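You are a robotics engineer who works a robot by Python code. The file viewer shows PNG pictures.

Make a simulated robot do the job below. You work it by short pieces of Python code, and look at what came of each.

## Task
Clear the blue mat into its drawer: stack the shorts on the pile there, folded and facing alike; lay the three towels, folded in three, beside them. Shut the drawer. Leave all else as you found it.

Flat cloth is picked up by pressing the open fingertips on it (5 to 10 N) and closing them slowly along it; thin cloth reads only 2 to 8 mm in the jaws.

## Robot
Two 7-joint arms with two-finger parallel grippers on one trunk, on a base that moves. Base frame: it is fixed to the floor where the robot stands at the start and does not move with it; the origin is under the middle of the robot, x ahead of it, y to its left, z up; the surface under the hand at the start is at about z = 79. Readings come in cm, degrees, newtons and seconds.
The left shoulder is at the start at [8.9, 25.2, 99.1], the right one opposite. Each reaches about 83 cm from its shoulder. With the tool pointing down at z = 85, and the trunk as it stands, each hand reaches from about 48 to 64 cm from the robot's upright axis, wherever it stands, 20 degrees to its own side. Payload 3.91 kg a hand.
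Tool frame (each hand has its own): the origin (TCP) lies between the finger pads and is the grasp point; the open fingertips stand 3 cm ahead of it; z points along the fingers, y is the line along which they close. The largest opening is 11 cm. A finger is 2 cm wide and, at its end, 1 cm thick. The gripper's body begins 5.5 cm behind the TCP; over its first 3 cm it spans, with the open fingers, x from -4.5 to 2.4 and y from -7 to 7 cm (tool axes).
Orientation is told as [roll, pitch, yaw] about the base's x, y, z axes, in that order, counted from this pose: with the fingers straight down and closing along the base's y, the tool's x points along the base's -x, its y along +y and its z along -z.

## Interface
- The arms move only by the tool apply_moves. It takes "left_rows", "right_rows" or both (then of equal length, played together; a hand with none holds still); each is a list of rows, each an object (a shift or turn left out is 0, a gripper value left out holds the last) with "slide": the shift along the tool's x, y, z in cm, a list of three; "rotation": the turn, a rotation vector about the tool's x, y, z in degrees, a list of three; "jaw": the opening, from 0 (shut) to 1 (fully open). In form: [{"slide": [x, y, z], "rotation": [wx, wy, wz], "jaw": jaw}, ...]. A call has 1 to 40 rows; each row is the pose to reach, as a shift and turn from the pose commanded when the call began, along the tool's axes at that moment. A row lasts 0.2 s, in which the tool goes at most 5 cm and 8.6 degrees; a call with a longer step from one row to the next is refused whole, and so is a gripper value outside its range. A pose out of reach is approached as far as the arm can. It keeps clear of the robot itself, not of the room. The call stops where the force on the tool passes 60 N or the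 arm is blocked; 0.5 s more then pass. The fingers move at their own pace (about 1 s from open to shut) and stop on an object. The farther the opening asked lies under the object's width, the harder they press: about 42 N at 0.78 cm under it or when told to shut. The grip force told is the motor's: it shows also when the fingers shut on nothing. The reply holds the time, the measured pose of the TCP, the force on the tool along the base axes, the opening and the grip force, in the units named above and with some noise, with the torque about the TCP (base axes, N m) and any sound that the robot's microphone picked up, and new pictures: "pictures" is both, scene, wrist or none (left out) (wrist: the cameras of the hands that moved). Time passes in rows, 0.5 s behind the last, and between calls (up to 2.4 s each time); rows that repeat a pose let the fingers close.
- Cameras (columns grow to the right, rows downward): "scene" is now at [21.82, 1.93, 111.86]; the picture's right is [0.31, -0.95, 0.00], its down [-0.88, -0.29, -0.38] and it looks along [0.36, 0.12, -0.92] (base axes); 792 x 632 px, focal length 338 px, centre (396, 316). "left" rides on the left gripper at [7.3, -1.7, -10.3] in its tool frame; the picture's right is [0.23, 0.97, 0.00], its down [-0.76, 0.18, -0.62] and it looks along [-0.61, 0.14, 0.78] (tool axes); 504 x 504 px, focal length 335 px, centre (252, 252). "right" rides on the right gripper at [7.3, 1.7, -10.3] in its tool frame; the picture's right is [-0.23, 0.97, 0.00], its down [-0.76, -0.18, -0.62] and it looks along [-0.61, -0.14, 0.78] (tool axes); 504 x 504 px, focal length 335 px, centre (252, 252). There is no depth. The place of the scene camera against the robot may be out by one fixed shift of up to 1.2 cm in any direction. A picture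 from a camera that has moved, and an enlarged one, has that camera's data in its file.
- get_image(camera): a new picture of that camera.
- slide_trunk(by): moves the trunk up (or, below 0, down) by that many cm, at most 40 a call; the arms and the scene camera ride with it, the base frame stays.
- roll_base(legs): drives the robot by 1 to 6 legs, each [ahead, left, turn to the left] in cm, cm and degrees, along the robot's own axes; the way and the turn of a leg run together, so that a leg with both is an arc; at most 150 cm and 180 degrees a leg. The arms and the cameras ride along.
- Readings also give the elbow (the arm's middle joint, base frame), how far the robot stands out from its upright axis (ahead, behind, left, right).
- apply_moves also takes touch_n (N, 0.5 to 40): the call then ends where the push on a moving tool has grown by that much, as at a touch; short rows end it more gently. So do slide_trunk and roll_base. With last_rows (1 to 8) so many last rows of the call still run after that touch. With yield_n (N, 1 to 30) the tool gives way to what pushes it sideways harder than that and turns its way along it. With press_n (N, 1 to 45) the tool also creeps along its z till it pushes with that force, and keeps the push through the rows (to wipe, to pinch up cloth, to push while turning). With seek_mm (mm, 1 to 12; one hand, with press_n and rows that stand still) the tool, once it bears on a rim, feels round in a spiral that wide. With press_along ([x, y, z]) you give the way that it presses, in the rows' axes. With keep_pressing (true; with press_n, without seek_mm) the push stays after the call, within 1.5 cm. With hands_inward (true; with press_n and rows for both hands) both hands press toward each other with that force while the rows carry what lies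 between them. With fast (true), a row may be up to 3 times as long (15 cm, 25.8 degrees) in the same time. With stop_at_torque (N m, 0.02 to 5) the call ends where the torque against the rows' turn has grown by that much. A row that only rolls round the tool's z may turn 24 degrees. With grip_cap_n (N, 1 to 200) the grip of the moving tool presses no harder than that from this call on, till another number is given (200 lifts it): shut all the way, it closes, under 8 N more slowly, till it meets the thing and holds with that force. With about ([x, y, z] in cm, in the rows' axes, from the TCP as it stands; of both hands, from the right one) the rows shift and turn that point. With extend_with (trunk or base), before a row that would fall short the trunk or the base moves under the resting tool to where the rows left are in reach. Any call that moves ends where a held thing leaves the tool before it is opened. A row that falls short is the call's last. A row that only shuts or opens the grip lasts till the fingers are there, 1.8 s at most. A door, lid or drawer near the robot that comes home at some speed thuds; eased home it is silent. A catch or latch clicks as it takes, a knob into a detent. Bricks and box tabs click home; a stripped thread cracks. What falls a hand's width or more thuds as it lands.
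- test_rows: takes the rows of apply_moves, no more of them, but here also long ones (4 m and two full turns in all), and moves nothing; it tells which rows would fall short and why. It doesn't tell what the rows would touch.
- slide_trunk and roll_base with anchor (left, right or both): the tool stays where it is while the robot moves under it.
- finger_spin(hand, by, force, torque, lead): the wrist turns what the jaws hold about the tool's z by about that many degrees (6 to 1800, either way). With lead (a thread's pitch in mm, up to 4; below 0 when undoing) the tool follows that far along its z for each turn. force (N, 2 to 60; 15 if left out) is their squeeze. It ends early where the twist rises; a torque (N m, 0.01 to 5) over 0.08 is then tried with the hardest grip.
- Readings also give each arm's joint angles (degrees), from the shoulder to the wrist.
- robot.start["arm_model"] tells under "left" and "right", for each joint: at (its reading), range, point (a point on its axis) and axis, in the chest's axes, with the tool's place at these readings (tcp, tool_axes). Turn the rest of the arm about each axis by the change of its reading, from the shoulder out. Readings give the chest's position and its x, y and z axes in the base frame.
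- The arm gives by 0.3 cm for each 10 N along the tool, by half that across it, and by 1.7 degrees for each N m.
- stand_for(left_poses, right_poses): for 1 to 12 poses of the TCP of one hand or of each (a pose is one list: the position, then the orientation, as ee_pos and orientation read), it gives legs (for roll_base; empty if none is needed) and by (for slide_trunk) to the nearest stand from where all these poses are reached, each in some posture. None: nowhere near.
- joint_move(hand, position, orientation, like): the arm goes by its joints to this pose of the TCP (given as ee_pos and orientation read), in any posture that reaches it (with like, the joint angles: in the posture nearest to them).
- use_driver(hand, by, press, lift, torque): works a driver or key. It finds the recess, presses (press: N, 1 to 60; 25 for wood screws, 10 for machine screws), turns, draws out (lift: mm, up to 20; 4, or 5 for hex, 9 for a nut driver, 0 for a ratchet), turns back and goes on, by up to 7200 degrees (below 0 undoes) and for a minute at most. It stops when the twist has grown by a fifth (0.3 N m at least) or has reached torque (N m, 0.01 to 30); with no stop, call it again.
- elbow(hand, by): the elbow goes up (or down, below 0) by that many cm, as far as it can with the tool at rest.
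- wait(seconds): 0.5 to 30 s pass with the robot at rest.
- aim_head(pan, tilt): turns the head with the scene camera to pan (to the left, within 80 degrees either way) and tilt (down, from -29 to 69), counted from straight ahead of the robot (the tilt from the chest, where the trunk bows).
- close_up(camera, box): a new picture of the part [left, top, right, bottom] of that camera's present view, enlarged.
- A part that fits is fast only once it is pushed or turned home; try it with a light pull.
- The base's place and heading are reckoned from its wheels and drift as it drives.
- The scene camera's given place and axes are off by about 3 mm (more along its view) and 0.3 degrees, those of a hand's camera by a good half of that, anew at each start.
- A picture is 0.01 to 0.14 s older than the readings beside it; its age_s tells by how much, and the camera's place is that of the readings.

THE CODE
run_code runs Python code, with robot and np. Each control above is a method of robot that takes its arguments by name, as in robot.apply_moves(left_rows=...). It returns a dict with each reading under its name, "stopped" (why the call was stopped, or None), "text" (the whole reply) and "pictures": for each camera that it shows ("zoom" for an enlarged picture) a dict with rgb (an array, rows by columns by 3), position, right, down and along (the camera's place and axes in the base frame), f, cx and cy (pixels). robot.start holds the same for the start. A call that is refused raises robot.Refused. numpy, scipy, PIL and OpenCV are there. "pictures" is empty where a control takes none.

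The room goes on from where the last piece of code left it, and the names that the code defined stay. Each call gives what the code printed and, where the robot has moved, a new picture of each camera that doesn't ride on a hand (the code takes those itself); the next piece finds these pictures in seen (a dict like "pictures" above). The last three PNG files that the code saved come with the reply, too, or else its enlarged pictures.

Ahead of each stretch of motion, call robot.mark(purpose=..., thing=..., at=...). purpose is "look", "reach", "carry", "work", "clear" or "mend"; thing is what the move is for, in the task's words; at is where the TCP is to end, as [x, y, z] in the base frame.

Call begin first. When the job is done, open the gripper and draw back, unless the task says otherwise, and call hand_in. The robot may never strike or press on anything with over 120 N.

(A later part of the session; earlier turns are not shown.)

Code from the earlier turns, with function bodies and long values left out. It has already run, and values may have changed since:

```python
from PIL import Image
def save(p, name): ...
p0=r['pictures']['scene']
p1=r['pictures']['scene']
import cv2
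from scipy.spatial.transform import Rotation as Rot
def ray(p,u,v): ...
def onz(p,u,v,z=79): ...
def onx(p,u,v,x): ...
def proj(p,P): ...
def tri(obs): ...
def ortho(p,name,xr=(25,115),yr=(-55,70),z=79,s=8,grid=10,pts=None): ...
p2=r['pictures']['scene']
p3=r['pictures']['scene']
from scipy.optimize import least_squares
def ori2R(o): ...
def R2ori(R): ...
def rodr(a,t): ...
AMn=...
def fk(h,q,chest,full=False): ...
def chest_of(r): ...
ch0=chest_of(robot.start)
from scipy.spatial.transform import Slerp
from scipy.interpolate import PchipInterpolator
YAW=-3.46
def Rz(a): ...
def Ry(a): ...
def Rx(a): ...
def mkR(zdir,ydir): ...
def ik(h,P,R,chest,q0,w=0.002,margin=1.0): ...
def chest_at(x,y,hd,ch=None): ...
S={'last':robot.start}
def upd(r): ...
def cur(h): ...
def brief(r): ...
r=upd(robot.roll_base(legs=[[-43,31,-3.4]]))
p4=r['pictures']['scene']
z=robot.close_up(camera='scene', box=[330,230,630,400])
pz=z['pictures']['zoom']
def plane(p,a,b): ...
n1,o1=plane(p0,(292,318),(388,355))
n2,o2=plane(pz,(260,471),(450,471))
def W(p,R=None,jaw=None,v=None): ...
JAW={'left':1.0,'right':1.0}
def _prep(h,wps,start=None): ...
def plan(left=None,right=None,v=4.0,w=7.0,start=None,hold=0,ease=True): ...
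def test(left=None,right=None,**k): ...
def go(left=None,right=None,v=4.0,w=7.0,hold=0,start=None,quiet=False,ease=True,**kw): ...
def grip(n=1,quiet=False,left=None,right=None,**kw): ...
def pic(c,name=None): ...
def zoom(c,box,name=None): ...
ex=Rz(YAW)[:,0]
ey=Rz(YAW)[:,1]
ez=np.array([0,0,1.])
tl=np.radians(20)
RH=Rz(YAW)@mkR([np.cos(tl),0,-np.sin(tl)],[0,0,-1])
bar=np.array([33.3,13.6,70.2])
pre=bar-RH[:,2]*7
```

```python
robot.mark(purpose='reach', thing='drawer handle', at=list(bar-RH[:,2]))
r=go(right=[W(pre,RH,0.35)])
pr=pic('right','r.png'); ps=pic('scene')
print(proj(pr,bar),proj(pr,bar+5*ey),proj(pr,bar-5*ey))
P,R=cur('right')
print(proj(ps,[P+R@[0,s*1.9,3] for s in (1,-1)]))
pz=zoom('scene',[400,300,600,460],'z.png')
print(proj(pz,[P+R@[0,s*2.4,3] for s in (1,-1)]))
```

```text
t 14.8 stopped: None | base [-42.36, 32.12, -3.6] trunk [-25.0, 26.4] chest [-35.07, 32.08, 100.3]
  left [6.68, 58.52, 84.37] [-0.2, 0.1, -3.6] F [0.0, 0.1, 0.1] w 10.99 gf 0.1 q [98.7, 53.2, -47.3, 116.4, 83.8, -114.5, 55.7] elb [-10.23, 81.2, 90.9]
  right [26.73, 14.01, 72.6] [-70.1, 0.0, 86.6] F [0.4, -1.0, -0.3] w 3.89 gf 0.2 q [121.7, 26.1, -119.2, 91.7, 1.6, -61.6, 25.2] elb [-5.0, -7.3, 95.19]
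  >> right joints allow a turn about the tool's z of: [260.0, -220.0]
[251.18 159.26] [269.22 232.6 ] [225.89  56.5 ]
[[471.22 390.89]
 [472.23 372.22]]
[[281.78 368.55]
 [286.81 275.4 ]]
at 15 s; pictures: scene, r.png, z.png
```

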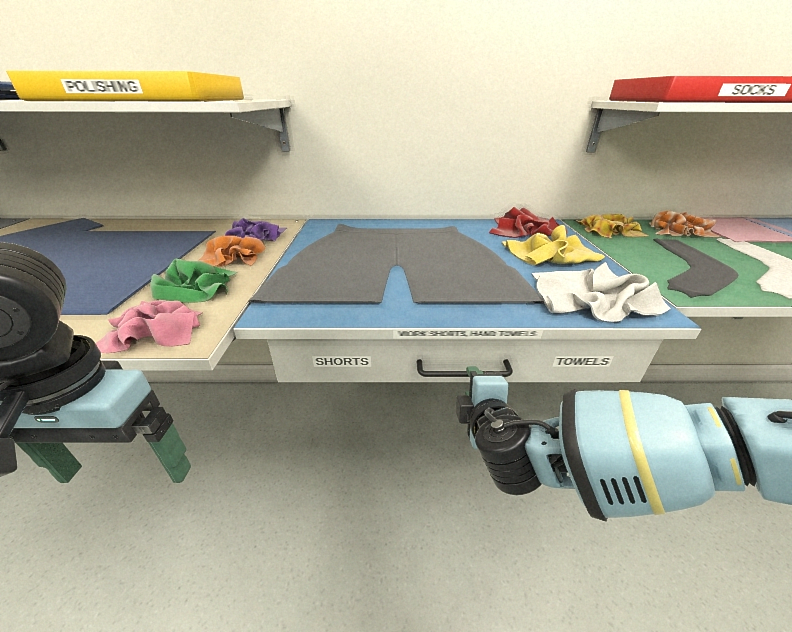

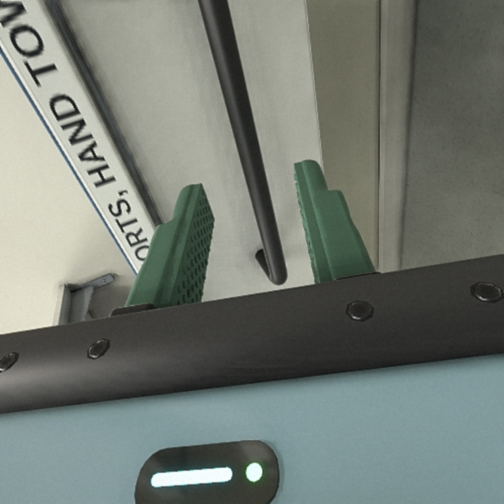

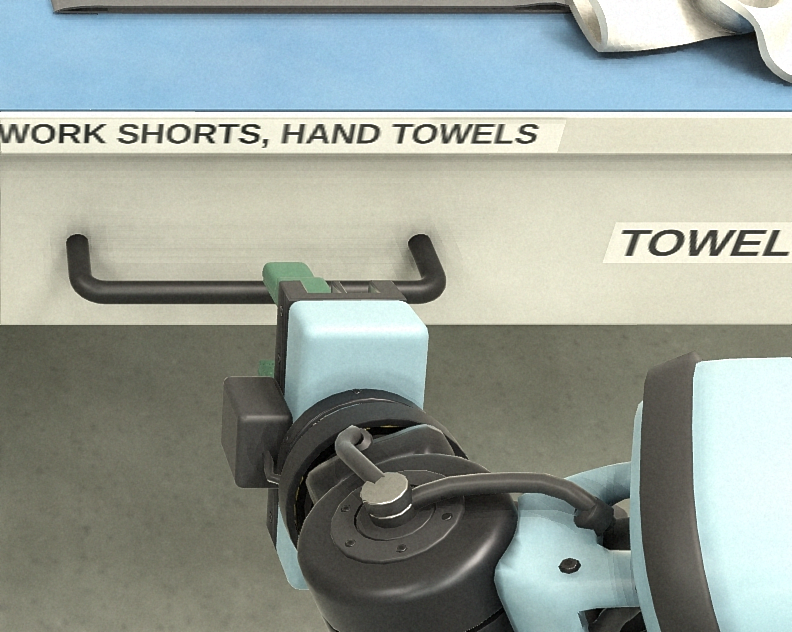

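```python
pz=zoom('scene',[430,360,600,510])
im=np.asarray(pz['rgb']).astype(np.uint8).copy()
P,R=cur('right')
for q,c in (([7.3,1.7,-10.3],(255,0,0)),([-7.3,-1.7,-10.3],(0,0,255)),([0,0,-19],(0,255,0)),([-4.5,-7,-5.5],(255,0,255)),([2.4,-7,-5.5],(255,255,0)),([-4.5,-7,-8.5],(255,0,255)),([2.4,-7,-8.5],(255,255,0))):
    u=proj(pz,P+R@np.array(q));cv2.circle(im,(int(u[0]),int(u[1])),6,c,2)
Image.fromarray(im).save('z.png')
print(pr['position'],P,R)
pz2=zoom('scene',[0,230,250,500],'z2.png')
```

```text
[16.    7.44 74.5 ] [26.73 14.01 72.6 ] [[-0.06 -0.34  0.94]
 [-1.    0.02 -0.06]
 [ 0.   -0.94 -0.34]]
at 15 s; pictures: z.png, z2.png
```

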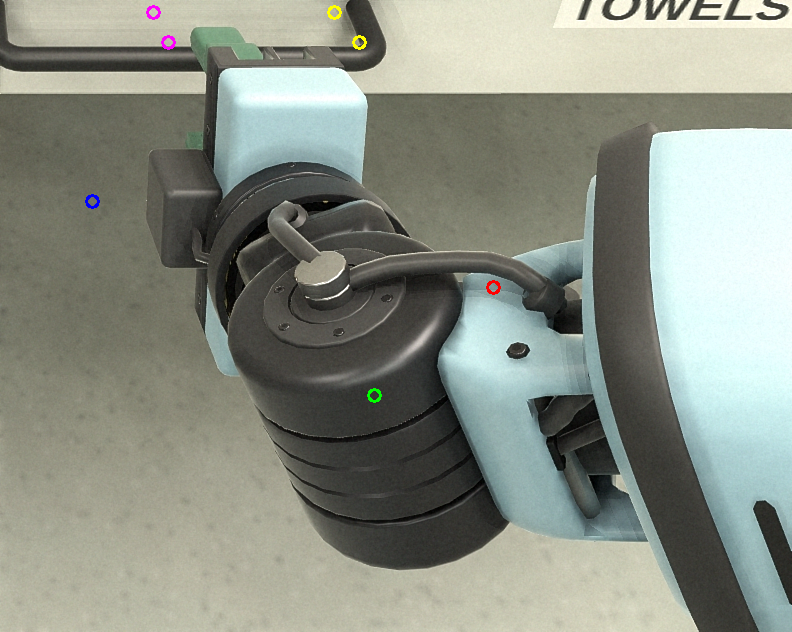

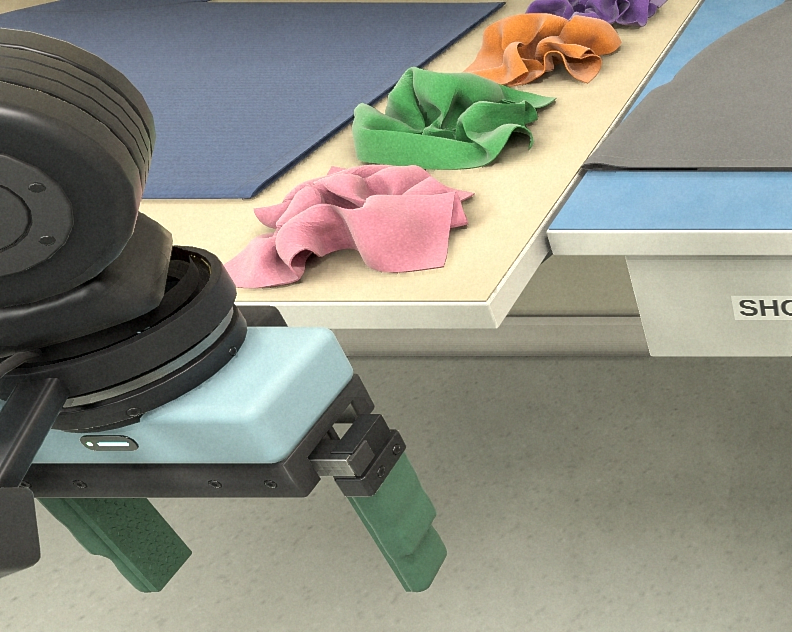

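```python
r=go(right=[W(bar-RH[:,2]*0.9,RH,0.35)],v=2.5)
r=grip(right=0.0,grip_cap_n=35,pictures='wrist')
save(r['pictures']['right'],'r.png')
```

```text
t 16.1 stopped: None | base [-42.36, 32.12, -3.6] trunk [-25.0, 26.4] chest [-35.07, 32.08, 100.27]
  left [6.68, 58.51, 84.38] [-0.2, 0.1, -3.6] F [-0.2, 0.2, 0.0] w 10.99 gf 0.1 q [98.7, 53.2, -47.3, 116.4, 83.8, -114.6, 55.7] elb [-10.21, 81.2, 90.81]
  right [32.44, 13.64, 70.57] [-70.0, -0.1, 86.6] F [0.2, -1.4, 0.0] w 3.89 gf 0.1 q [118.6, 19.8, -118.9, 73.7, 1.9, -50.5, 25.8] elb [-3.89, -3.93, 93.28]
  >> right joints allow a turn about the tool's z of: [260.0, -220.0]
t 17.5 stopped: None | base [-42.36, 32.12, -3.6] trunk [-25.0, 26.4] chest [-35.06, 32.08, 100.27]
  left [6.68, 58.52, 84.37] [-0.2, 0.1, -3.6] F [-0.1, 0.0, 0.0] w 10.99 gf 0.1 q [98.7, 53.2, -47.3, 116.4, 83.8, -114.6, 55.7] elb [-10.21, 81.2, 90.81]
  right [32.47, 13.63, 70.59] [-70.1, 0.0, 86.6] F [0.4, -1.3, 0.3] w 1.18 gf 35.1 q [118.6, 19.8, -118.8, 73.7, 1.9, -50.5, 25.8] elb [-3.89, -3.93, 93.28]
  >> right joints allow a turn about the tool's z of: [260.0, -220.0]
at 18 s; pictures: scene, r.png
```

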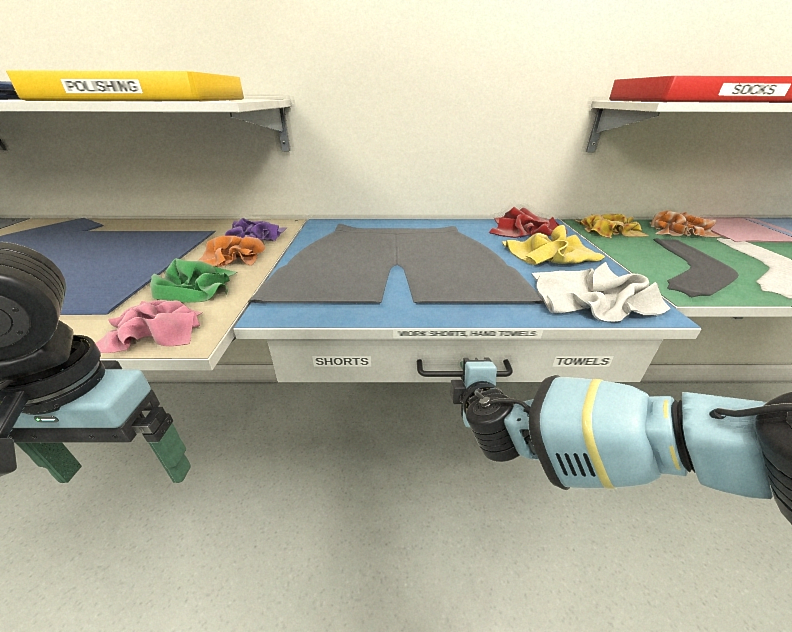

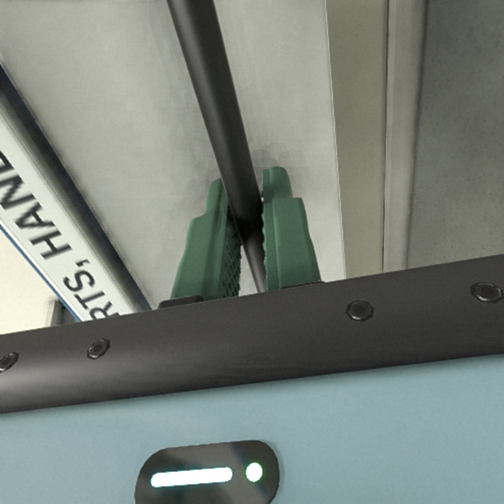

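```python
H0,_=cur('right')
test(right=[W(H0-ex*36,RH)],v=2)
robot.mark(purpose='work', thing='drawer', at=list(H0-ex*32))
r=go(right=[W(H0-ex*32,RH)],v=2,touch_n=22)
p5=pic('scene')
```

```text
rows 19
every row is in reach
t 30.7 stopped: None | base [-42.36, 32.12, -3.6] trunk [-25.0, 26.4] chest [-35.02, 32.05, 100.29]
  left [6.73, 58.49, 84.38] [-0.2, 0.1, -3.6] F [-0.1, 0.0, 0.0] w 10.99 gf 0.1 q [98.7, 53.2, -47.3, 116.4, 83.8, -114.6, 55.7] elb [-10.2, 81.19, 90.9]
  right [0.64, 15.44, 70.39] [-69.9, 0.2, 86.4] F [3.3, -3.0, -4.8] w 1.18 gf 34.3 q [102.5, 35.8, -120.0, 135.1, -20.9, -104.0, 20.2] elb [-10.59, -12.11, 86.3]
  >> right joints allow a turn about the tool's z of: [240.0, -220.0]
at 31 s; pictures: scene
```

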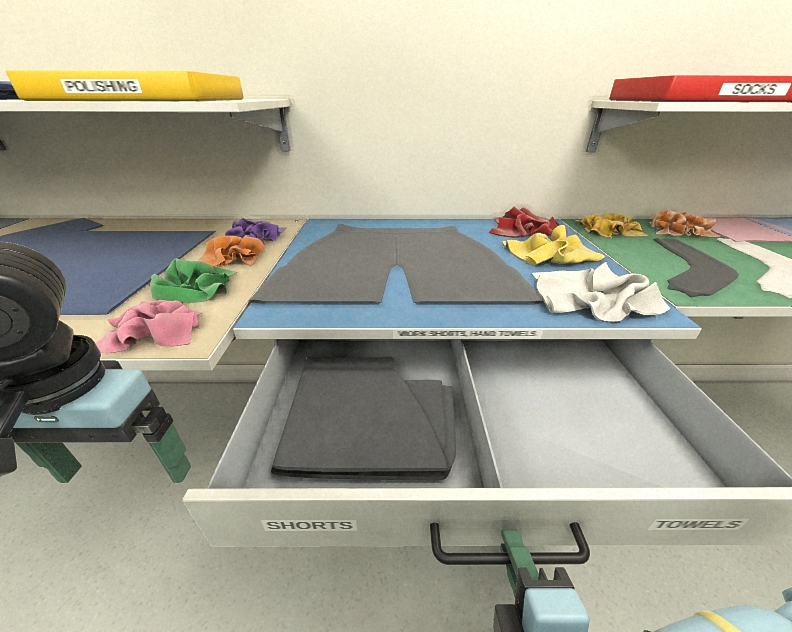

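```python
pzp=zoom('scene',[250,330,490,500],'z.png')
pzq=zoom('scene',[280,335,470,420],'z2.png')
im=ortho(pzp,None,xr=(5,55),yr=(10,60),z=67,s=18,grid=5)
im=np.clip((im/255.)**0.6*255,0,255).astype(np.uint8);Image.fromarray(im).save('o.png')
```

```text
at 31 s; pictures: z.png, z2.png, o.png
```

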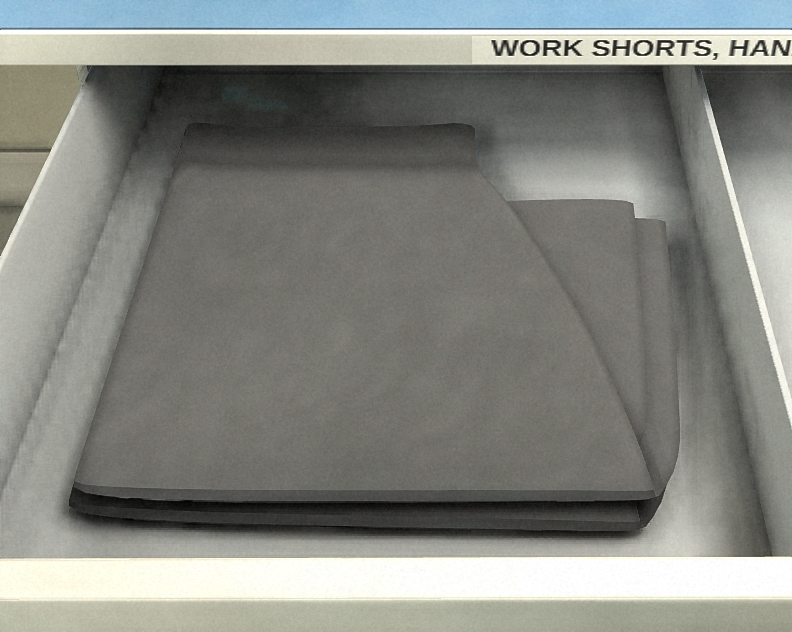

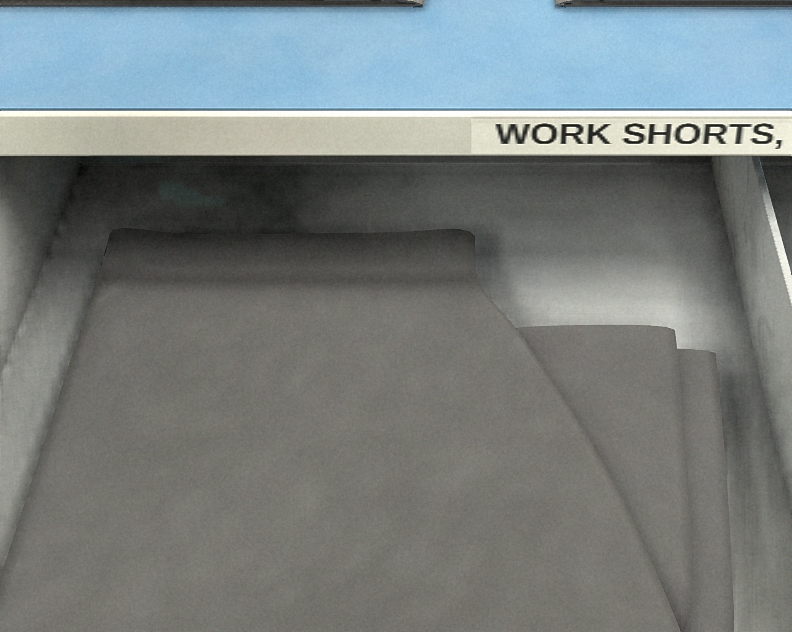

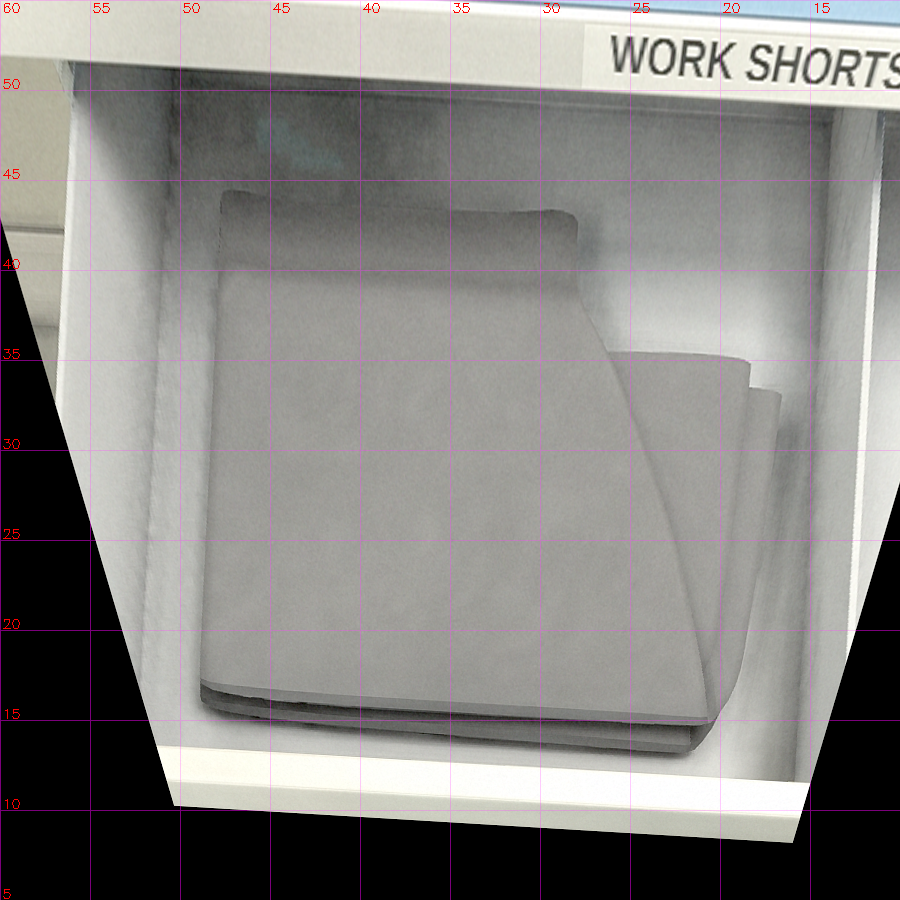

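```python
pl5=pic('left','l.png'); pr5=pic('right','r.png')
pzr=zoom('scene',[440,320,792,560],'z.png')
O=np.array([36.6,13.6,0])  # front edge of the mat above the handle (to be checked)
def tf(P): 
    P=np.array(P,float);return np.array([(P-O)@ex,(P-O)@ey,P[2]])
def ft(u,v,z): return O+ex*u+ey*v+ez*z
print('mat edge',tf(onz(p5,233,328)),tf(onz(p5,701,328)),tf(onz(p0,789,444)),tf(onz(p0,13,168)))
for zz in (75,76,77):
    print(zz,'front top outer',tf(onz(p5,183,501,zz)),'inner',tf(onz(p5,188,489,zz)),tf(onz(p5,500,488,zz)))
```

```text
mat edge [ 0.02 45.92 79.  ] [  0.04 -45.28  79.  ] [  0.01 -45.37  79.  ] [-0.28 45.73 79.  ]
75 front top outer [-31.46  40.4   75.  ] inner [-29.94  40.56  75.  ] [-29.79   0.87  75.  ]
76 front top outer [-32.    39.77  76.  ] inner [-30.52  39.93  76.  ] [-30.37   1.19  76.  ]
77 front top outer [-32.55  39.14  77.  ] inner [-31.1  39.3  77. ] [-30.95   1.51  77.  ]
at 31 s; pictures: l.png, r.png, z.png
```

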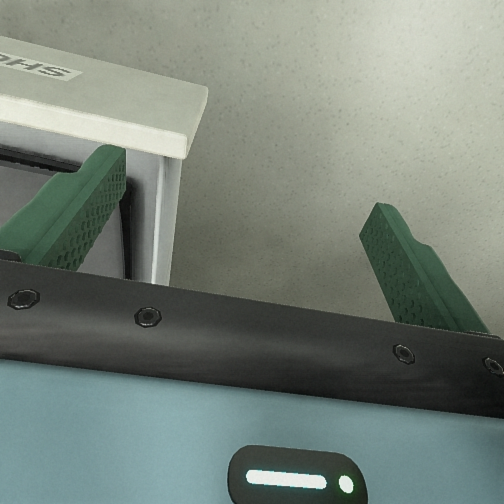

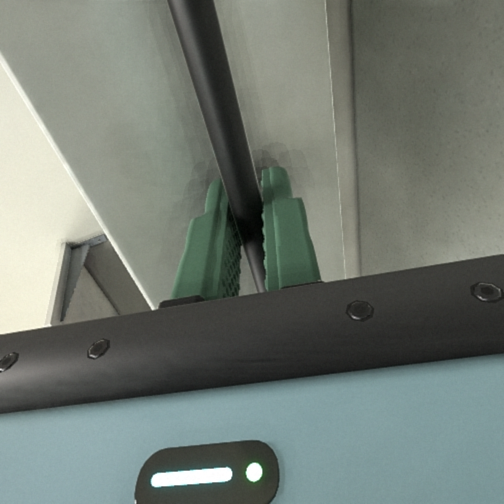

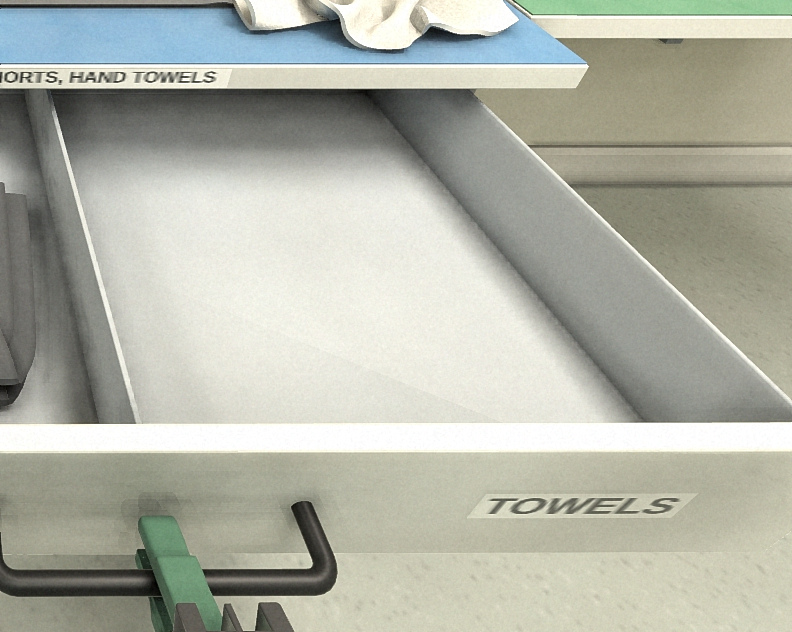

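```python
X,e=tri([(p5,183,501),(pl5,187,139)]);print('front top outer L',tf(X),e)
X,e=tri([(p5,188,489),(pl5,184,158)]);print('front top inner L',tf(X),e)
X,e=tri([(p5,210,546),(pl5,207,87)]);print('front bottom L',tf(X),e)
def onv(p,u,v,vv):
    o,d=ray(p,u,v);return o+d*((vv-(o-O)@ey)/(d@ey))
for zz in (64,64.5,65):
    print(zz,'floor/right wall',tf(onz(pzr,640,418,zz)),tf(onz(pzr,370,95,zz)),'floor/divider',tf(onz(pzp,762,556,zz)),tf(onz(pzp,665,70,zz)),'floor/left',tf(onz(pzp,165,70,zz)),tf(onz(pzp,0,490,zz)))
for zz in (72,73,74,75):
    print(zz,'right wall top',tf(onz(pzr,790,408,zz)),tf(onz(pzr,480,100,zz)),'divider top',tf(onz(pzr,138,422,zz)),tf(onz(pzr,50,100,zz)),'left top',tf(onz(pzp,80,90,zz)),tf(onz(pzp,0,262,zz)))
for zz in (66,67,68):
    print(zz,[tf(onz(pzp,*q,zz)) for q in ((185,124),(474,125),(74,484),(657,492),(633,202))])
X,e=tri([(pzp,74,484),(pl5,122,190)]);print('pile FL',tf(X),e)
```

```text
front top outer L [-32.59  39.28  76.77] [array([-0.7,  1.5]), array([-1. ,  2.8])]
front top inner L [-31.45  39.24  77.04] [array([-1.2,  2.7]), array([-1.6,  5.2])]
front bottom L [-32.88  39.15  66.17] [array([-0.8,  1.3]), array([-0.8,  1.8])]
64 floor/right wall [-22.95 -39.07  64.  ] [ 15.3  -39.37  64.  ] floor/divider [-23.37   0.46  64.  ] [15.86 -0.18 64.  ] floor/left [15.85 38.96 64.  ] [-19.89  38.91  64.  ]
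64.5 floor/right wall [-23.25 -38.56  64.5 ] [ 14.65 -38.87  64.5 ] floor/divider [-23.66   0.59  64.5 ] [15.19 -0.04 64.5 ] floor/left [15.18 38.72 64.5 ] [-20.21  38.68  64.5 ]
65 floor/right wall [-23.54 -38.06  65.  ] [ 13.99 -38.36  65.  ] floor/divider [-23.95   0.72  65.  ] [14.53  0.09 65.  ] floor/left [14.52 38.48 65.  ] [-20.53  38.45  65.  ]
72 right wall top [-27.02 -40.81  72.  ] [  4.02 -41.43  72.  ] divider top [-27.93  -0.29  72.  ] [ 4.   -0.16 72.  ] left top [ 3.12 40.19 72.  ] [-11.77  39.98  72.  ]
73 right wall top [-27.62 -39.58  73.  ] [  2.72 -40.19  73.  ] divider top [-28.51   0.03  73.  ] [ 2.71  0.16 73.  ] left top [ 1.84 39.61 73.  ] [-12.72  39.4   73.  ]
74 right wall top [-28.22 -38.36  74.  ] [  1.43 -38.95  74.  ] divider top [-29.09   0.35  74.  ] [ 1.41  0.48 74.  ] left top [ 0.57 39.03 74.  ] [-13.66  38.82  74.  ]
75 right wall top [-28.83 -37.13  75.  ] [  0.13 -37.71  75.  ] divider top [-29.68   0.67  75.  ] [ 0.12  0.79 75.  ] left top [-0.71 38.44 75.  ] [-14.6   38.25  75.  ]
66 [array([ 6.9, 35.1, 66. ]), array([ 6.79, 14.7 , 66.  ]), array([-20.86,  34.41,  66.  ]), array([-21.27,   5.48,  66.  ]), array([-0.92,  4.36, 66.  ])]
67 [array([ 5.7 , 34.68, 67.  ]), array([ 5.6 , 14.69, 67.  ]), array([-21.51,  34.01,  67.  ]), array([-21.92,   5.65,  67.  ]), array([-1.96,  4.56, 67.  ])]
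68 [array([ 4.5 , 34.27, 68.  ]), array([ 4.4 , 14.68, 68.  ]), array([-22.16,  33.61,  68.  ]), array([-22.56,   5.82,  68.  ]), array([-3.01,  4.75, 68.  ])]
pile FL [-23.2   33.27  68.63] [array([-2.4, 12.4]), array([-1.2,  6. ])]
at 31 s; pictures: none, as the robot has not moved
```

```python
robot.mark(purpose='work', thing='drawer', at=list(H0))
r=go(right=[W(H0-ex*1.5,RH)],v=2.6)
r=go(right=[W(H0+ex*0.3,RH)],v=0.4,touch_n=10)
```

```text
t 33.7 stopped: None | base [-42.36, 32.12, -3.6] trunk [-25.0, 26.4] chest [-35.06, 32.05, 100.32]
  left [6.69, 58.48, 84.38] [-0.2, 0.1, -3.6] F [-0.3, 0.1, 0.0] w 10.99 gf 0.1 q [98.6, 53.2, -47.4, 116.4, 83.7, -114.5, 55.7] elb [-10.2, 81.19, 90.9]
  right [30.77, 13.69, 70.57] [-69.6, 0.0, 86.5] F [-2.2, -4.3, -1.8] w 1.18 gf 34.9 q [113.0, 24.0, -108.8, 78.6, -0.8, -53.6, 17.6] elb [-5.19, -5.98, 91.0]
  >> right joints allow a turn about the tool's z of: [260.0, -220.0]
t 35.3 stopped: None | base [-42.37, 32.12, -3.6] trunk [-25.0, 26.4] chest [-35.11, 32.03, 100.31]
  left [6.66, 58.45, 84.43] [-0.2, 0.1, -3.6] F [-0.1, 0.0, -0.1] w 10.99 gf 0.1 q [98.6, 53.2, -47.4, 116.4, 83.7, -114.5, 55.7] elb [-10.2, 81.19, 90.9]
  right [32.46, 13.59, 70.6] [-69.6, 0.0, 86.5] F [-11.2, -6.2, -1.2] w 1.18 gf 35.0 q [112.6, 22.0, -108.1, 73.4, -0.2, -50.4, 16.8] elb [-4.9, -4.9, 90.71]
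  >> right joints allow a turn about the tool's z of: [260.0, -220.0]
  >> heard: thud
at 35 s; pictures: scene
```

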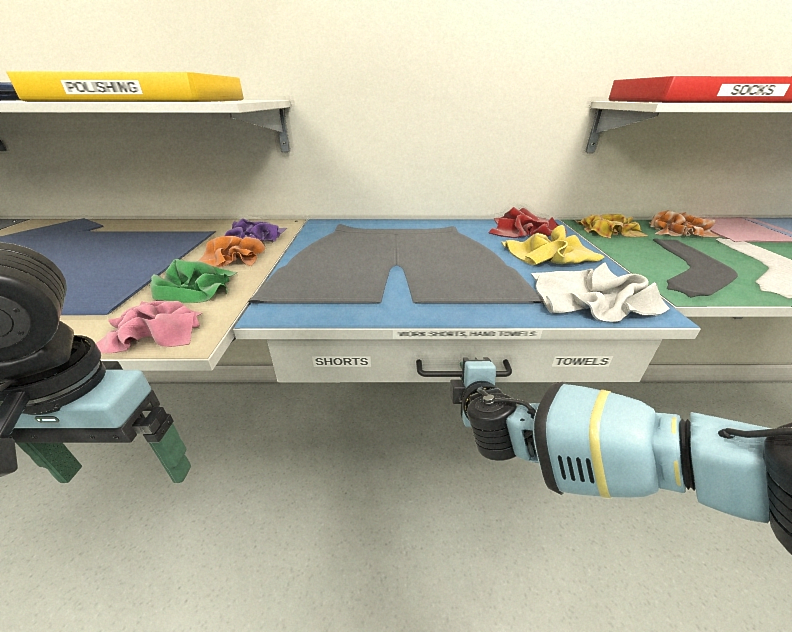

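```python
def rb(a,l,z,r=None):
    x,y,hd=(r or S['last'])['robot x, y, heading'];return np.array([x,y,0])+Rz(hd)@np.array([a,l,z],float)
def rR(R): return Rz(S['last']['robot x, y, heading'][2])@R
def testlong(h,wps):
    p0_,R0_=cur(h)
    rows=[dict(slide=list(map(float,R0_.T@(w['p']-p0_))),rotation=list(map(float,np.degrees(Rot.from_matrix(R0_.T@w['R']).as_rotvec()))),jaw=0.0) for w in wps]
    return robot.test_rows(**{h+'_rows':rows})
for z in (78,70,60):
    Rs=rR(mkR([0,-1,-0.4],[1,0,0]))
    wps=[W(rb(35,0,z),Rs)]+[W(rb(a,0,z),Rs) for a in range(30,-15,-3)]
    r=testlong('left',wps);print(z,r['text'],'\n')
print(r.keys())
```

```text
78 left hand would fall short: row 3, 4, 5, 6, 7, 8, 9, 10, 11, 12, 13, 14, 15, 16 (row 3: joint 4 at its end (1 is at the shoulder); short by 1.7 cm and 0.0 degrees; no clear posture reaches the last pose from here; it does with the base 10.0 cm ahead and 0.0 to the left and the trunk moved by -15.0; with extend_with the robot looks for a place from which the rows are in reach) 

70 left hand would fall short: row 6, 7, 8, 9, 10, 11, 12, 13, 14, 15, 16 (row 6: joint 4 at its end (1 is at the shoulder); short by 0.9 cm and 0.0 degrees; no clear posture reaches the last pose from here; it does with the base 20.0 cm ahead and 0.0 to the left and the trunk moved by -15.0; with extend_with the robot looks for a place from which the rows are in reach) 

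60 left hand would fall short: row 10, 11, 12, 13, 14, 15, 16 (row 10: the arm would meet the robot's body; short by 0.4 cm and 0.0 degrees; no clear posture reaches the last pose from here; it does with the base -20.0 cm ahead and 0.0 to the left; with extend_with the robot looks for a place from which the rows are in reach) 

dict_keys(['stopped', 'text', 'left hand would fall short', 'pictures'])
at 35 s; pictures: scene
```

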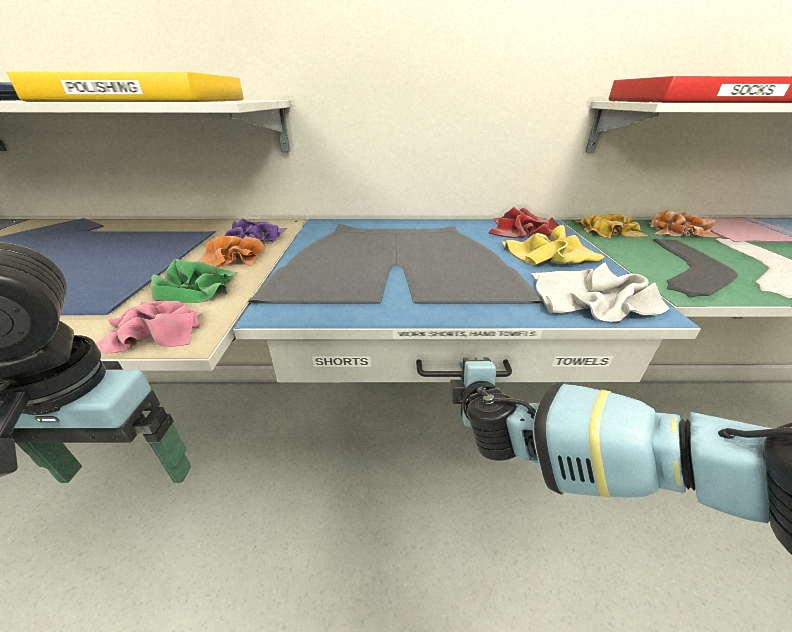

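```python
for z,d,l in ((80,[-0.5,-1,0],-3),(80,[-0.5,-1,0.4],-5),(72,[-0.5,-1,0.3],-3),(72,[-0.6,-1,0.0],0),(88,[-0.6,-1,0.4],-3)):
    Rs=rR(mkR(d,[1,0,0]))
    aa=list(range(30,-15,-2))
    wps=[W(rb(38,10,z),rR(mkR([0,-1,-0.4],[1,0,0])))]+[W(rb(a,l,z),Rs) for a in aa]
    r=testlong('left',wps);t=r['text'];i=t.find('(row');print(z,d,l,t[i:i+110])
    import re
    m=re.search(r'\(row (\d+)',t)
    if m: print('   a=',aa[int(m.group(1))-2])
```

```text
80 [-0.5, -1, 0] -3 (row 11: the arm would meet the robot's body; short by 2.0 cm and 0.0 degrees; no clear posture reaches the la
   a= 12
80 [-0.5, -1, 0.4] -5 (row 11: the arm would meet the robot's body; short by 2.1 cm and 0.0 degrees; no clear posture reaches the la
   a= 12
72 [-0.5, -1, 0.3] -3 (row 14: the arm would meet the robot's body; short by 2.3 cm and 0.0 degrees; no clear posture reaches the la
   a= 6
72 [-0.6, -1, 0.0] 0 (row 14: the arm would meet the robot's body; short by 2.1 cm and 0.0 degrees; no clear posture reaches the la
   a= 6
88 [-0.6, -1, 0.4] -3 (row 8: the arm would meet the robot's body; short by 1.8 cm and 0.0 degrees; no clear posture reaches the las
   a= 18
at 35 s; pictures: scene
```

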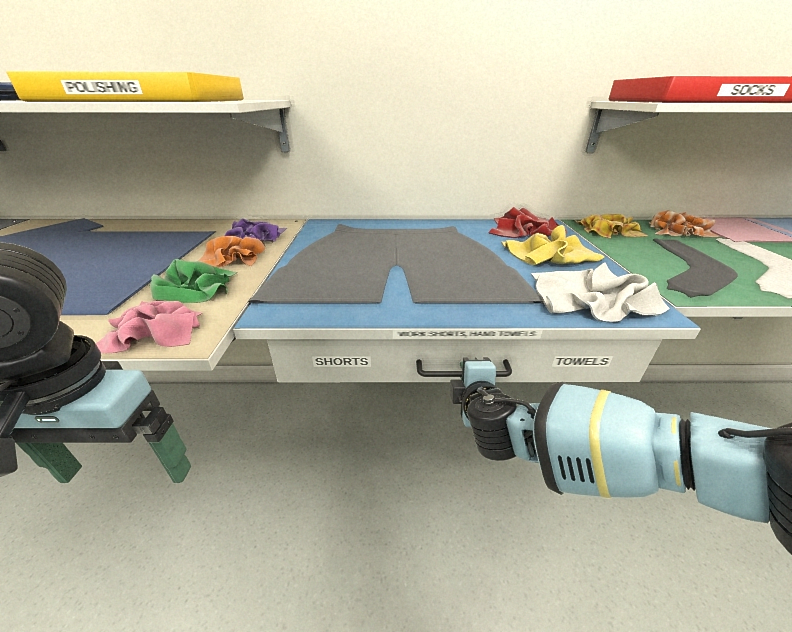

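```python
chR=(np.array([7.35,0,100.3]),ch0[1])
Dn=mkR([0,0,-1],[0,1,0])
def tilted(yaw=0,tilt=0,side=0):
    # closing axis along y turned by yaw; tilt>0: fingers point ahead; side>0: fingers point to the left
    return Rz(yaw)@Rx(side)@Ry(-tilt)@Dn
seeds={'left':[[98.6,53.2,-47.3,116.4,83.8,-114,55.7],[120,80,-100,120,60,-80,40],[150,40,-120,100,40,-70,40]],'right':[[98.6,53.2,-47.3,116.4,83.8,-114,55.7],[120,80,-100,120,60,-80,40],[150,40,-120,100,40,-70,40]]}
def best(h,P,R,ch,margin=1):
    b=None
    for s in seeds[h]:
        q,e1,e2=ik(h,P,R,ch,s,margin=margin)
        if b is None or e1+e2*.4<b[1]+b[2]*.4-0.01: b=(q,e1,e2)
        if e1+e2<0.05: break
    return b
import time
t=time.time()
for tilt in (0,30):
  print('tilt',tilt)
  for a in range(85,15,-10):
    s=''
    for l in range(55,-35,-10):
        R=tilted(0,tilt);q,e1,e2=best('left',np.array([a,l,79.])-3*R[:,2],R,chR)
        s+=('  ok%3d'%fk('left',q,chR,True)[2][3][2] if e1+e2*.4<0.3 else '   %4.1f'%(e1+e2*.4))
    print(a,s)
print(time.time()-t)
```

```text
tilt 0
85    18.8   15.4   13.4   12.7   13.4   15.5   18.9   23.5   29.4
75     8.8    5.0    2.7    1.9    2.8    5.2    9.0   14.2   21.1
65   ok 97  ok 94  ok 93  ok 93  ok 93  ok 94  ok 98    5.8   13.9
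55   ok 94  ok 92  ok 91  ok 90  ok 89  ok 90  ok 92  ok 95    8.3
45   ok 97  ok 95  ok 92  ok 89  ok 88  ok 89  ok 89  ok 91    5.0
35   ok102  ok 88  ok 97  ok 90  ok 88  ok 88  ok 89  ok 89    4.6
25   ok103    0.6    7.8   10.8    7.6  ok 88  ok 88  ok 89    7.1
tilt 30
85     8.1    4.2    1.7    0.9    1.7    4.3    8.3   13.8   20.9
75   ok 94  ok 92  ok 91  ok 91  ok 92  ok 93  ok 96    5.2   13.5
65   ok 92  ok 91  ok 90  ok 89  ok 89  ok 90  ok 91  ok 94    7.9
55   ok 97  ok 95  ok 91  ok 88  ok 87  ok 87  ok 89  ok 91    4.8
45   ok 77  ok101  ok 97    1.2  ok 85  ok 88  ok 89  ok 89    4.7
35   ok 74    1.3    9.0   12.3    8.7    1.0  ok 95  ok 94    7.6
25   ok 74    6.1   16.2   23.1   15.9    5.7  ok 99    4.6   12.9
10.331927299499512
at 35 s; pictures: none, as the robot has not moved
```

```python
robot.mark(purpose='clear', thing='drawer handle', at=list(H0-ex*10+ez*4))
r=go(right=[W(H0-ex*0.4,RH,0.3,v=0.15),W(H0-RH[:,2]*5,RH,0.4,v=2.5),W(H0-ex*10+ez*4,RH,0.5)])
robot.mark(purpose='reach', thing='shorts', at=[93,44,84])
r=upd(robot.slide_trunk(by=10));brief(r);print(r['chest axes'],r['stands out'])
```

```text
t 38.5 stopped: None | base [-42.36, 32.12, -3.6] trunk [-25.0, 26.4] chest [-35.07, 32.08, 100.36]
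  left [6.68, 58.52, 84.39] [-0.2, 0.1, -3.6] F [0.0, 0.3, 0.1] w 10.99 gf 0.0 q [98.6, 53.2, -47.4, 116.4, 83.7, -114.5, 55.7] elb [-10.2, 81.19, 90.9]
  right [22.78, 14.45, 74.66] [-70.8, 0.0, 86.6] F [0.3, 0.1, -0.1] w 5.5 gf 0.0 q [115.5, 32.4, -108.5, 102.7, -1.7, -69.2, 16.0] elb [-7.11, -10.39, 92.69]
  >> right joints allow a turn about the tool's z of: [250.0, -220.0]
t 40.3 stopped: None | base [-42.35, 32.12, -3.6] trunk [-35.0, 16.4] chest [-36.76, 32.19, 109.62]
  left [6.71, 58.45, 94.26] [-0.2, 0.2, -3.6] F [0.0, 0.1, -0.1] w 10.99 gf 0.2 q [94.9, 51.2, -48.2, 112.5, 82.7, -115.1, 53.8] elb [-10.89, 80.39, 100.59]
  right [22.8, 14.42, 84.54] [-70.8, -0.1, 86.7] F [0.2, 0.0, -0.1] w 5.5 gf 0.0 q [77.9, 29.6, -64.2, 99.5, -10.5, -63.6, -17.9] elb [-14.38, -8.48, 88.99]
[[0.8579, -0.0527, -0.5111], [0.0613, 0.9981, 0.0], [0.5102, -0.0313, 0.8595]] [70.0, 31.0, 58.0, 47.0]
at 40 s; pictures: scene
```

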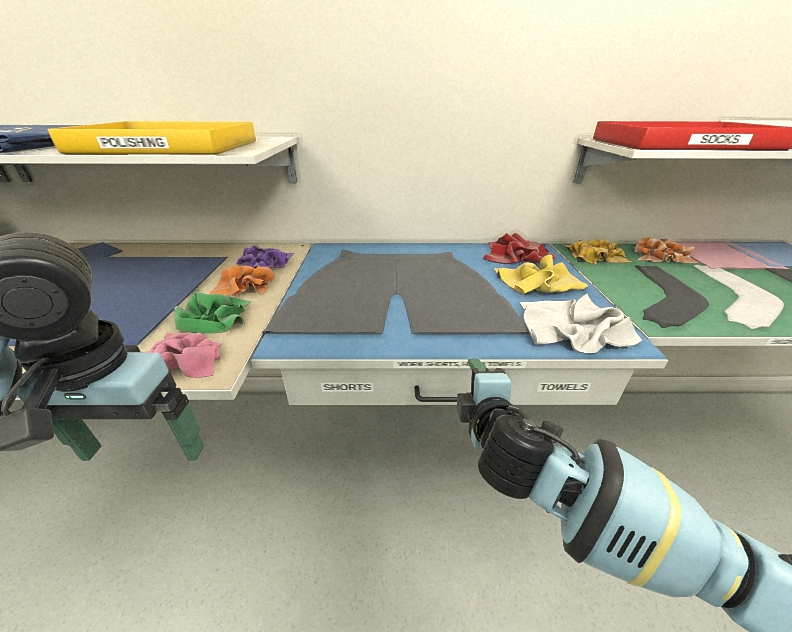

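```python
p6=pic('scene'); pz6=zoom('scene',[250,225,550,375],'z.png')
def orthoT(p,name,ur=(-5,75),vr=(-50,55),z=79,s=9,grid=10,pts=None,gamma=1.0):
    Wd=int((vr[1]-vr[0])*s);H=int((ur[1]-ur[0])*s)
    V,U=np.meshgrid(vr[1]-(np.arange(Wd)+.5)/s, ur[1]-(np.arange(H)+.5)/s)
    P=O+U[...,None]*ex+V[...,None]*ey+z*ez
    uv=proj(p,P).astype(np.float32)-0.5
    a=(P-np.array(p['position']))@np.array(p['along']);uv[a<=0]=-10
    im=cv2.remap(np.ascontiguousarray(np.asarray(p['rgb']).astype(np.uint8)),uv[...,0],uv[...,1],cv2.INTER_CUBIC)
    if gamma!=1: im=np.clip((im/255.)**gamma*255,0,255).astype(np.uint8)
    if grid:
        ov=im.copy()
        us=range(int(np.ceil(ur[0]/grid))*grid,int(ur[1])+1,grid);vs=range(int(np.ceil(vr[0]/grid))*grid,int(vr[1])+1,grid)
        for x in us: cv2.line(ov,(0,int((ur[1]-x)*s)),(Wd,int((ur[1]-x)*s)),(255,0,255),1)
        for y in vs: cv2.line(ov,(int((vr[1]-y)*s),0),(int((vr[1]-y)*s),H),(255,0,255),1)
        im=cv2.addWeighted(im,0.7,ov,0.3,0)
        for x in us: cv2.putText(im,str(x),(2,int((ur[1]-x)*s)-2),0,0.45,(255,0,0),1)
        for y in vs: cv2.putText(im,str(y),(int((vr[1]-y)*s)+2,12),0,0.45,(255,0,0),1)
    if pts is not None:
        for q in pts: cv2.circle(im,(int((vr[1]-q[1])*s),int((ur[1]-q[0])*s)),4,(255,0,0),1)
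    if name: Image.fromarray(im).save(name)
    return im
orthoT(pz6,'o.png',z=79.3,ur=(0,70),vr=(-25,55),s=11,grid=5)
def chestT(u,v,hd=0,rel=(5.6,109.6,30.7)):
    Rb=Rz(YAW+hd);return (ft(u,v,0)+Rb@np.array([rel[0],0,rel[1]]),Rb@Ry(rel[2]))
def TR(yaw=0,tilt=0,side=0): return Rz(YAW)@tilted(yaw,tilt,side)
def tip(u,v,z,R): return ft(u,v,z)-3*R[:,2]
def chk(h,u,v,z,R,ch,q0=None):
    P=tip(u,v,z,R)
    q,e1,e2=ik(h,P,R,ch,q0) if q0 is not None else best(h,P,R,ch)
    pts=fk(h,q,ch,True)[2]
    print(h,(u,v,z),q.round(0),'err %.1f %.1f'%(e1,e2),'elb',tf(pts[3]).round(0),'wr',tf(pts[5]).round(0))
    return q
for hd,ru,rv0,rv1 in ((0,-18,33,-3),(10,-18,25,-10)):
    print(hd)
    ch=chestT(ru,rv0,hd)
    chk('left',14,42.5,79,TR(),ch);chk('right',56,32,79,TR(0,30),ch)
    chk('left',15,32,100,TR(),ch);chk('right',55,31,89,TR(0,30),ch)
    ch=chestT(ru,rv1,hd)
    chk('left',15,-4,100,TR(),ch);chk('right',55,-4,89,TR(0,30),ch)
    chk('left',14,-14,80,TR(0,0,20),ch);chk('right',56,-3,80,TR(0,30,30),ch)
```

```text
0
left (14, 42.5, 79) [  81.   28.  -68.  135.   64. -114.   95.] err 0.0 0.0 elb [14. 71. 90.] wr [ 14.  42. 101.]
right (56, 32, 79) [104.  -3. -74.  44.  44. -68.  49.] err 0.0 0.0 elb [ 21.  12. 100.] wr [45. 32. 98.]
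left (15, 32, 100) [ 119.    6.  -64.  116.  101. -114.  112.] err 0.0 0.0 elb [ 23.  59. 109.] wr [ 15.  32. 122.]
right (55, 31, 89) [111.   2. -71.  56.  48. -80.  50.] err 0.0 0.0 elb [ 22.   9. 104.] wr [ 44.  31. 108.]
left (15, -4, 100) [ 119.    6.  -64.  116.  101. -114.  112.] err 0.0 0.0 elb [ 23.  23. 109.] wr [ 15.  -4. 122.]
right (55, -4, 89) [111.   0. -71.  54.  48. -80.  50.] err 0.0 0.0 elb [ 22. -26. 104.] wr [ 44.  -4. 108.]
left (14, -14, 80) [ 103.  -18.  -90.   86.   78. -114.  105.] err 0.0 0.0 elb [19.  9. 99.] wr [ 14. -22. 101.]
right (56, -3, 80) [ 94.   8. -59.  57.  54. -55.  48.] err 0.0 0.0 elb [ 20. -30.  95.] wr [ 45. -13.  96.]
10
left (14, 42.5, 79) [  82.   33.  -67.  133.   66. -111.   79.] err 0.0 0.0 elb [ 6. 71. 91.] wr [ 14.  42. 101.]
right (56, 32, 79) [103.   2. -74.  49.  42. -73.  58.] err 0.0 0.0 elb [25.  9. 99.] wr [45. 32. 98.]
left (15, 32, 100) [ 119.   10.  -63.  118.  102. -114.  100.] err 0.0 0.0 elb [ 17.  60. 109.] wr [ 15.  32. 122.]
right (55, 31, 89) [110.   7. -70.  60.  46. -85.  59.] err 0.0 0.0 elb [ 26.   6. 103.] wr [ 44.  31. 108.]
left (15, -4, 100) [ 119.    8.  -64.  117.  101. -114.  101.] err 0.0 0.0 elb [ 17.  24. 109.] wr [ 15.  -4. 122.]
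right (55, -4, 89) [110.   7. -70.  60.  46. -85.  59.] err 0.0 0.0 elb [ 26. -29. 103.] wr [ 44.  -4. 108.]
left (14, -14, 80) [ 103.  -16.  -92.   94.   77. -114.  100.] err 0.0 0.0 elb [16.  9. 99.] wr [ 14. -22. 101.]
right (56, -3, 80) [ 91.  15. -57.  66.  47. -57.  60.] err 0.0 0.0 elb [ 24. -35.  94.] wr [ 45. -13.  96.]
at 40 s; pictures: z.png, o.png
```

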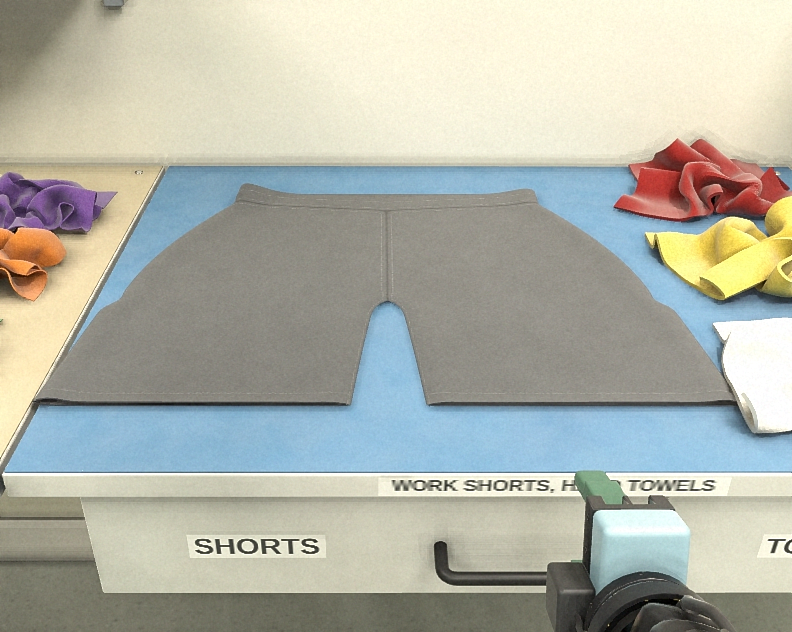

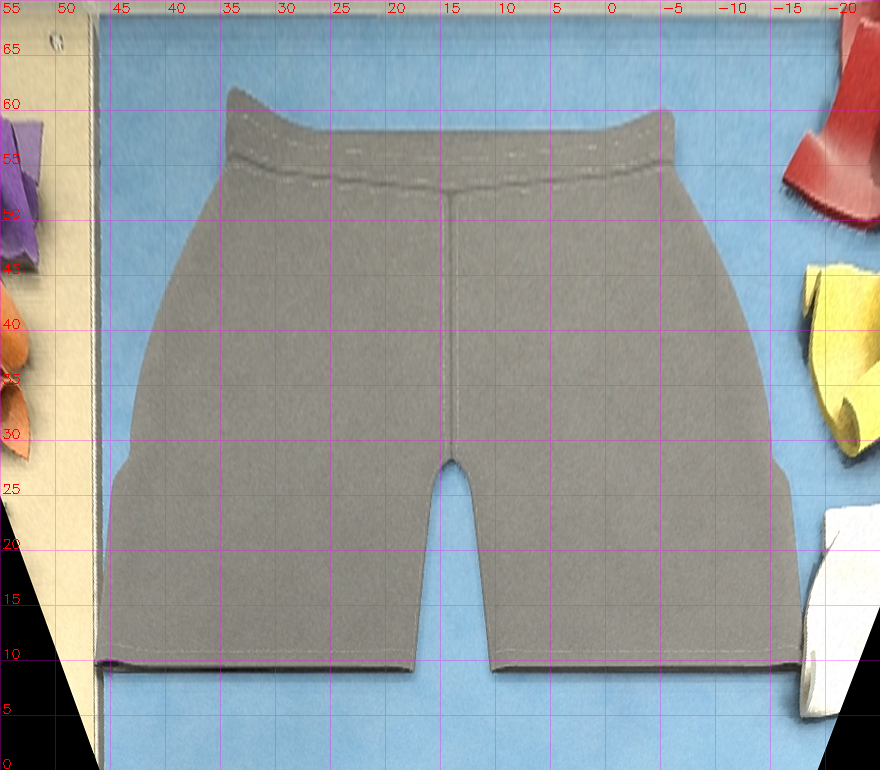

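```python
def circle(h,P,R,ch,q0):
    out=[]
    for ez_ in range(84,125,5):
        m=AMn[h];lo=m['rng'][:,0]+1;hi=m['rng'][:,1]-1
        def f(q):
            p,r,pts,_=fk(h,q,ch,True)
            return np.concatenate([p-P,Rot.from_matrix(r@R.T).as_rotvec()*25,[0.05*(pts[3][2]-ez_)]])
        s=least_squares(f,np.clip(q0,lo+.1,hi-.1),bounds=(lo,hi),max_nfev=80);q0=s.x
        print(ez_,s.x.round(0),np.linalg.norm(s.fun[:6]).round(2),tf(fk(h,s.x,ch,True)[2][3]).round(0))
ch=chestT(-20,25,10)
circle('left',tip(14,42.5,79,TR()),TR(),ch,np.array(seeds['left'][0]))
chk('right',55,31.5,79,TR(0,30),ch)
print(tri([(p4,155,301),(p6,185,333)])[0],tf(tri([(p4,155,301),(p6,185,333)])[0]))
```

```text
84 [  79.   30.  -62.  129.   63. -114.   74.] 0.02 [ 4. 69. 90.]
89 [  79.   30.  -62.  129.   64. -114.   74.] 0.0 [ 4. 69. 90.]
94 [  89.   33.  -72.  129.   69. -105.   78.] 0.0 [ 5. 71. 94.]
99 [101.  35. -84. 129.  74. -95.  82.] 0.0 [ 7. 72. 99.]
104 [112.  35. -96. 129.  78. -86.  84.] 0.0 [  8.  73. 104.]
109 [ 123.   33. -108.  129.   81.  -76.   86.] 0.0 [  9.  72. 109.]
114 [ 134.   30. -119.  129.   85.  -65.   87.] 0.0 [ 10.  70. 114.]
119 [ 143.   24. -129.  129.   89.  -54.   88.] 0.0 [ 10.  67. 119.]
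124 [ 153.   15. -139.  129.   95.  -41.   87.] 0.0 [ 10.  63. 124.]
right (55, 31.5, 79) [104.   1. -74.  46.  43. -71.  56.] err 0.0 0.0 elb [ 23.   9. 100.] wr [44. 31. 98.]
[41.93 73.02 84.39] [ 1.74 59.63 84.39]
at 40 s; pictures: none, as the robot has not moved
```

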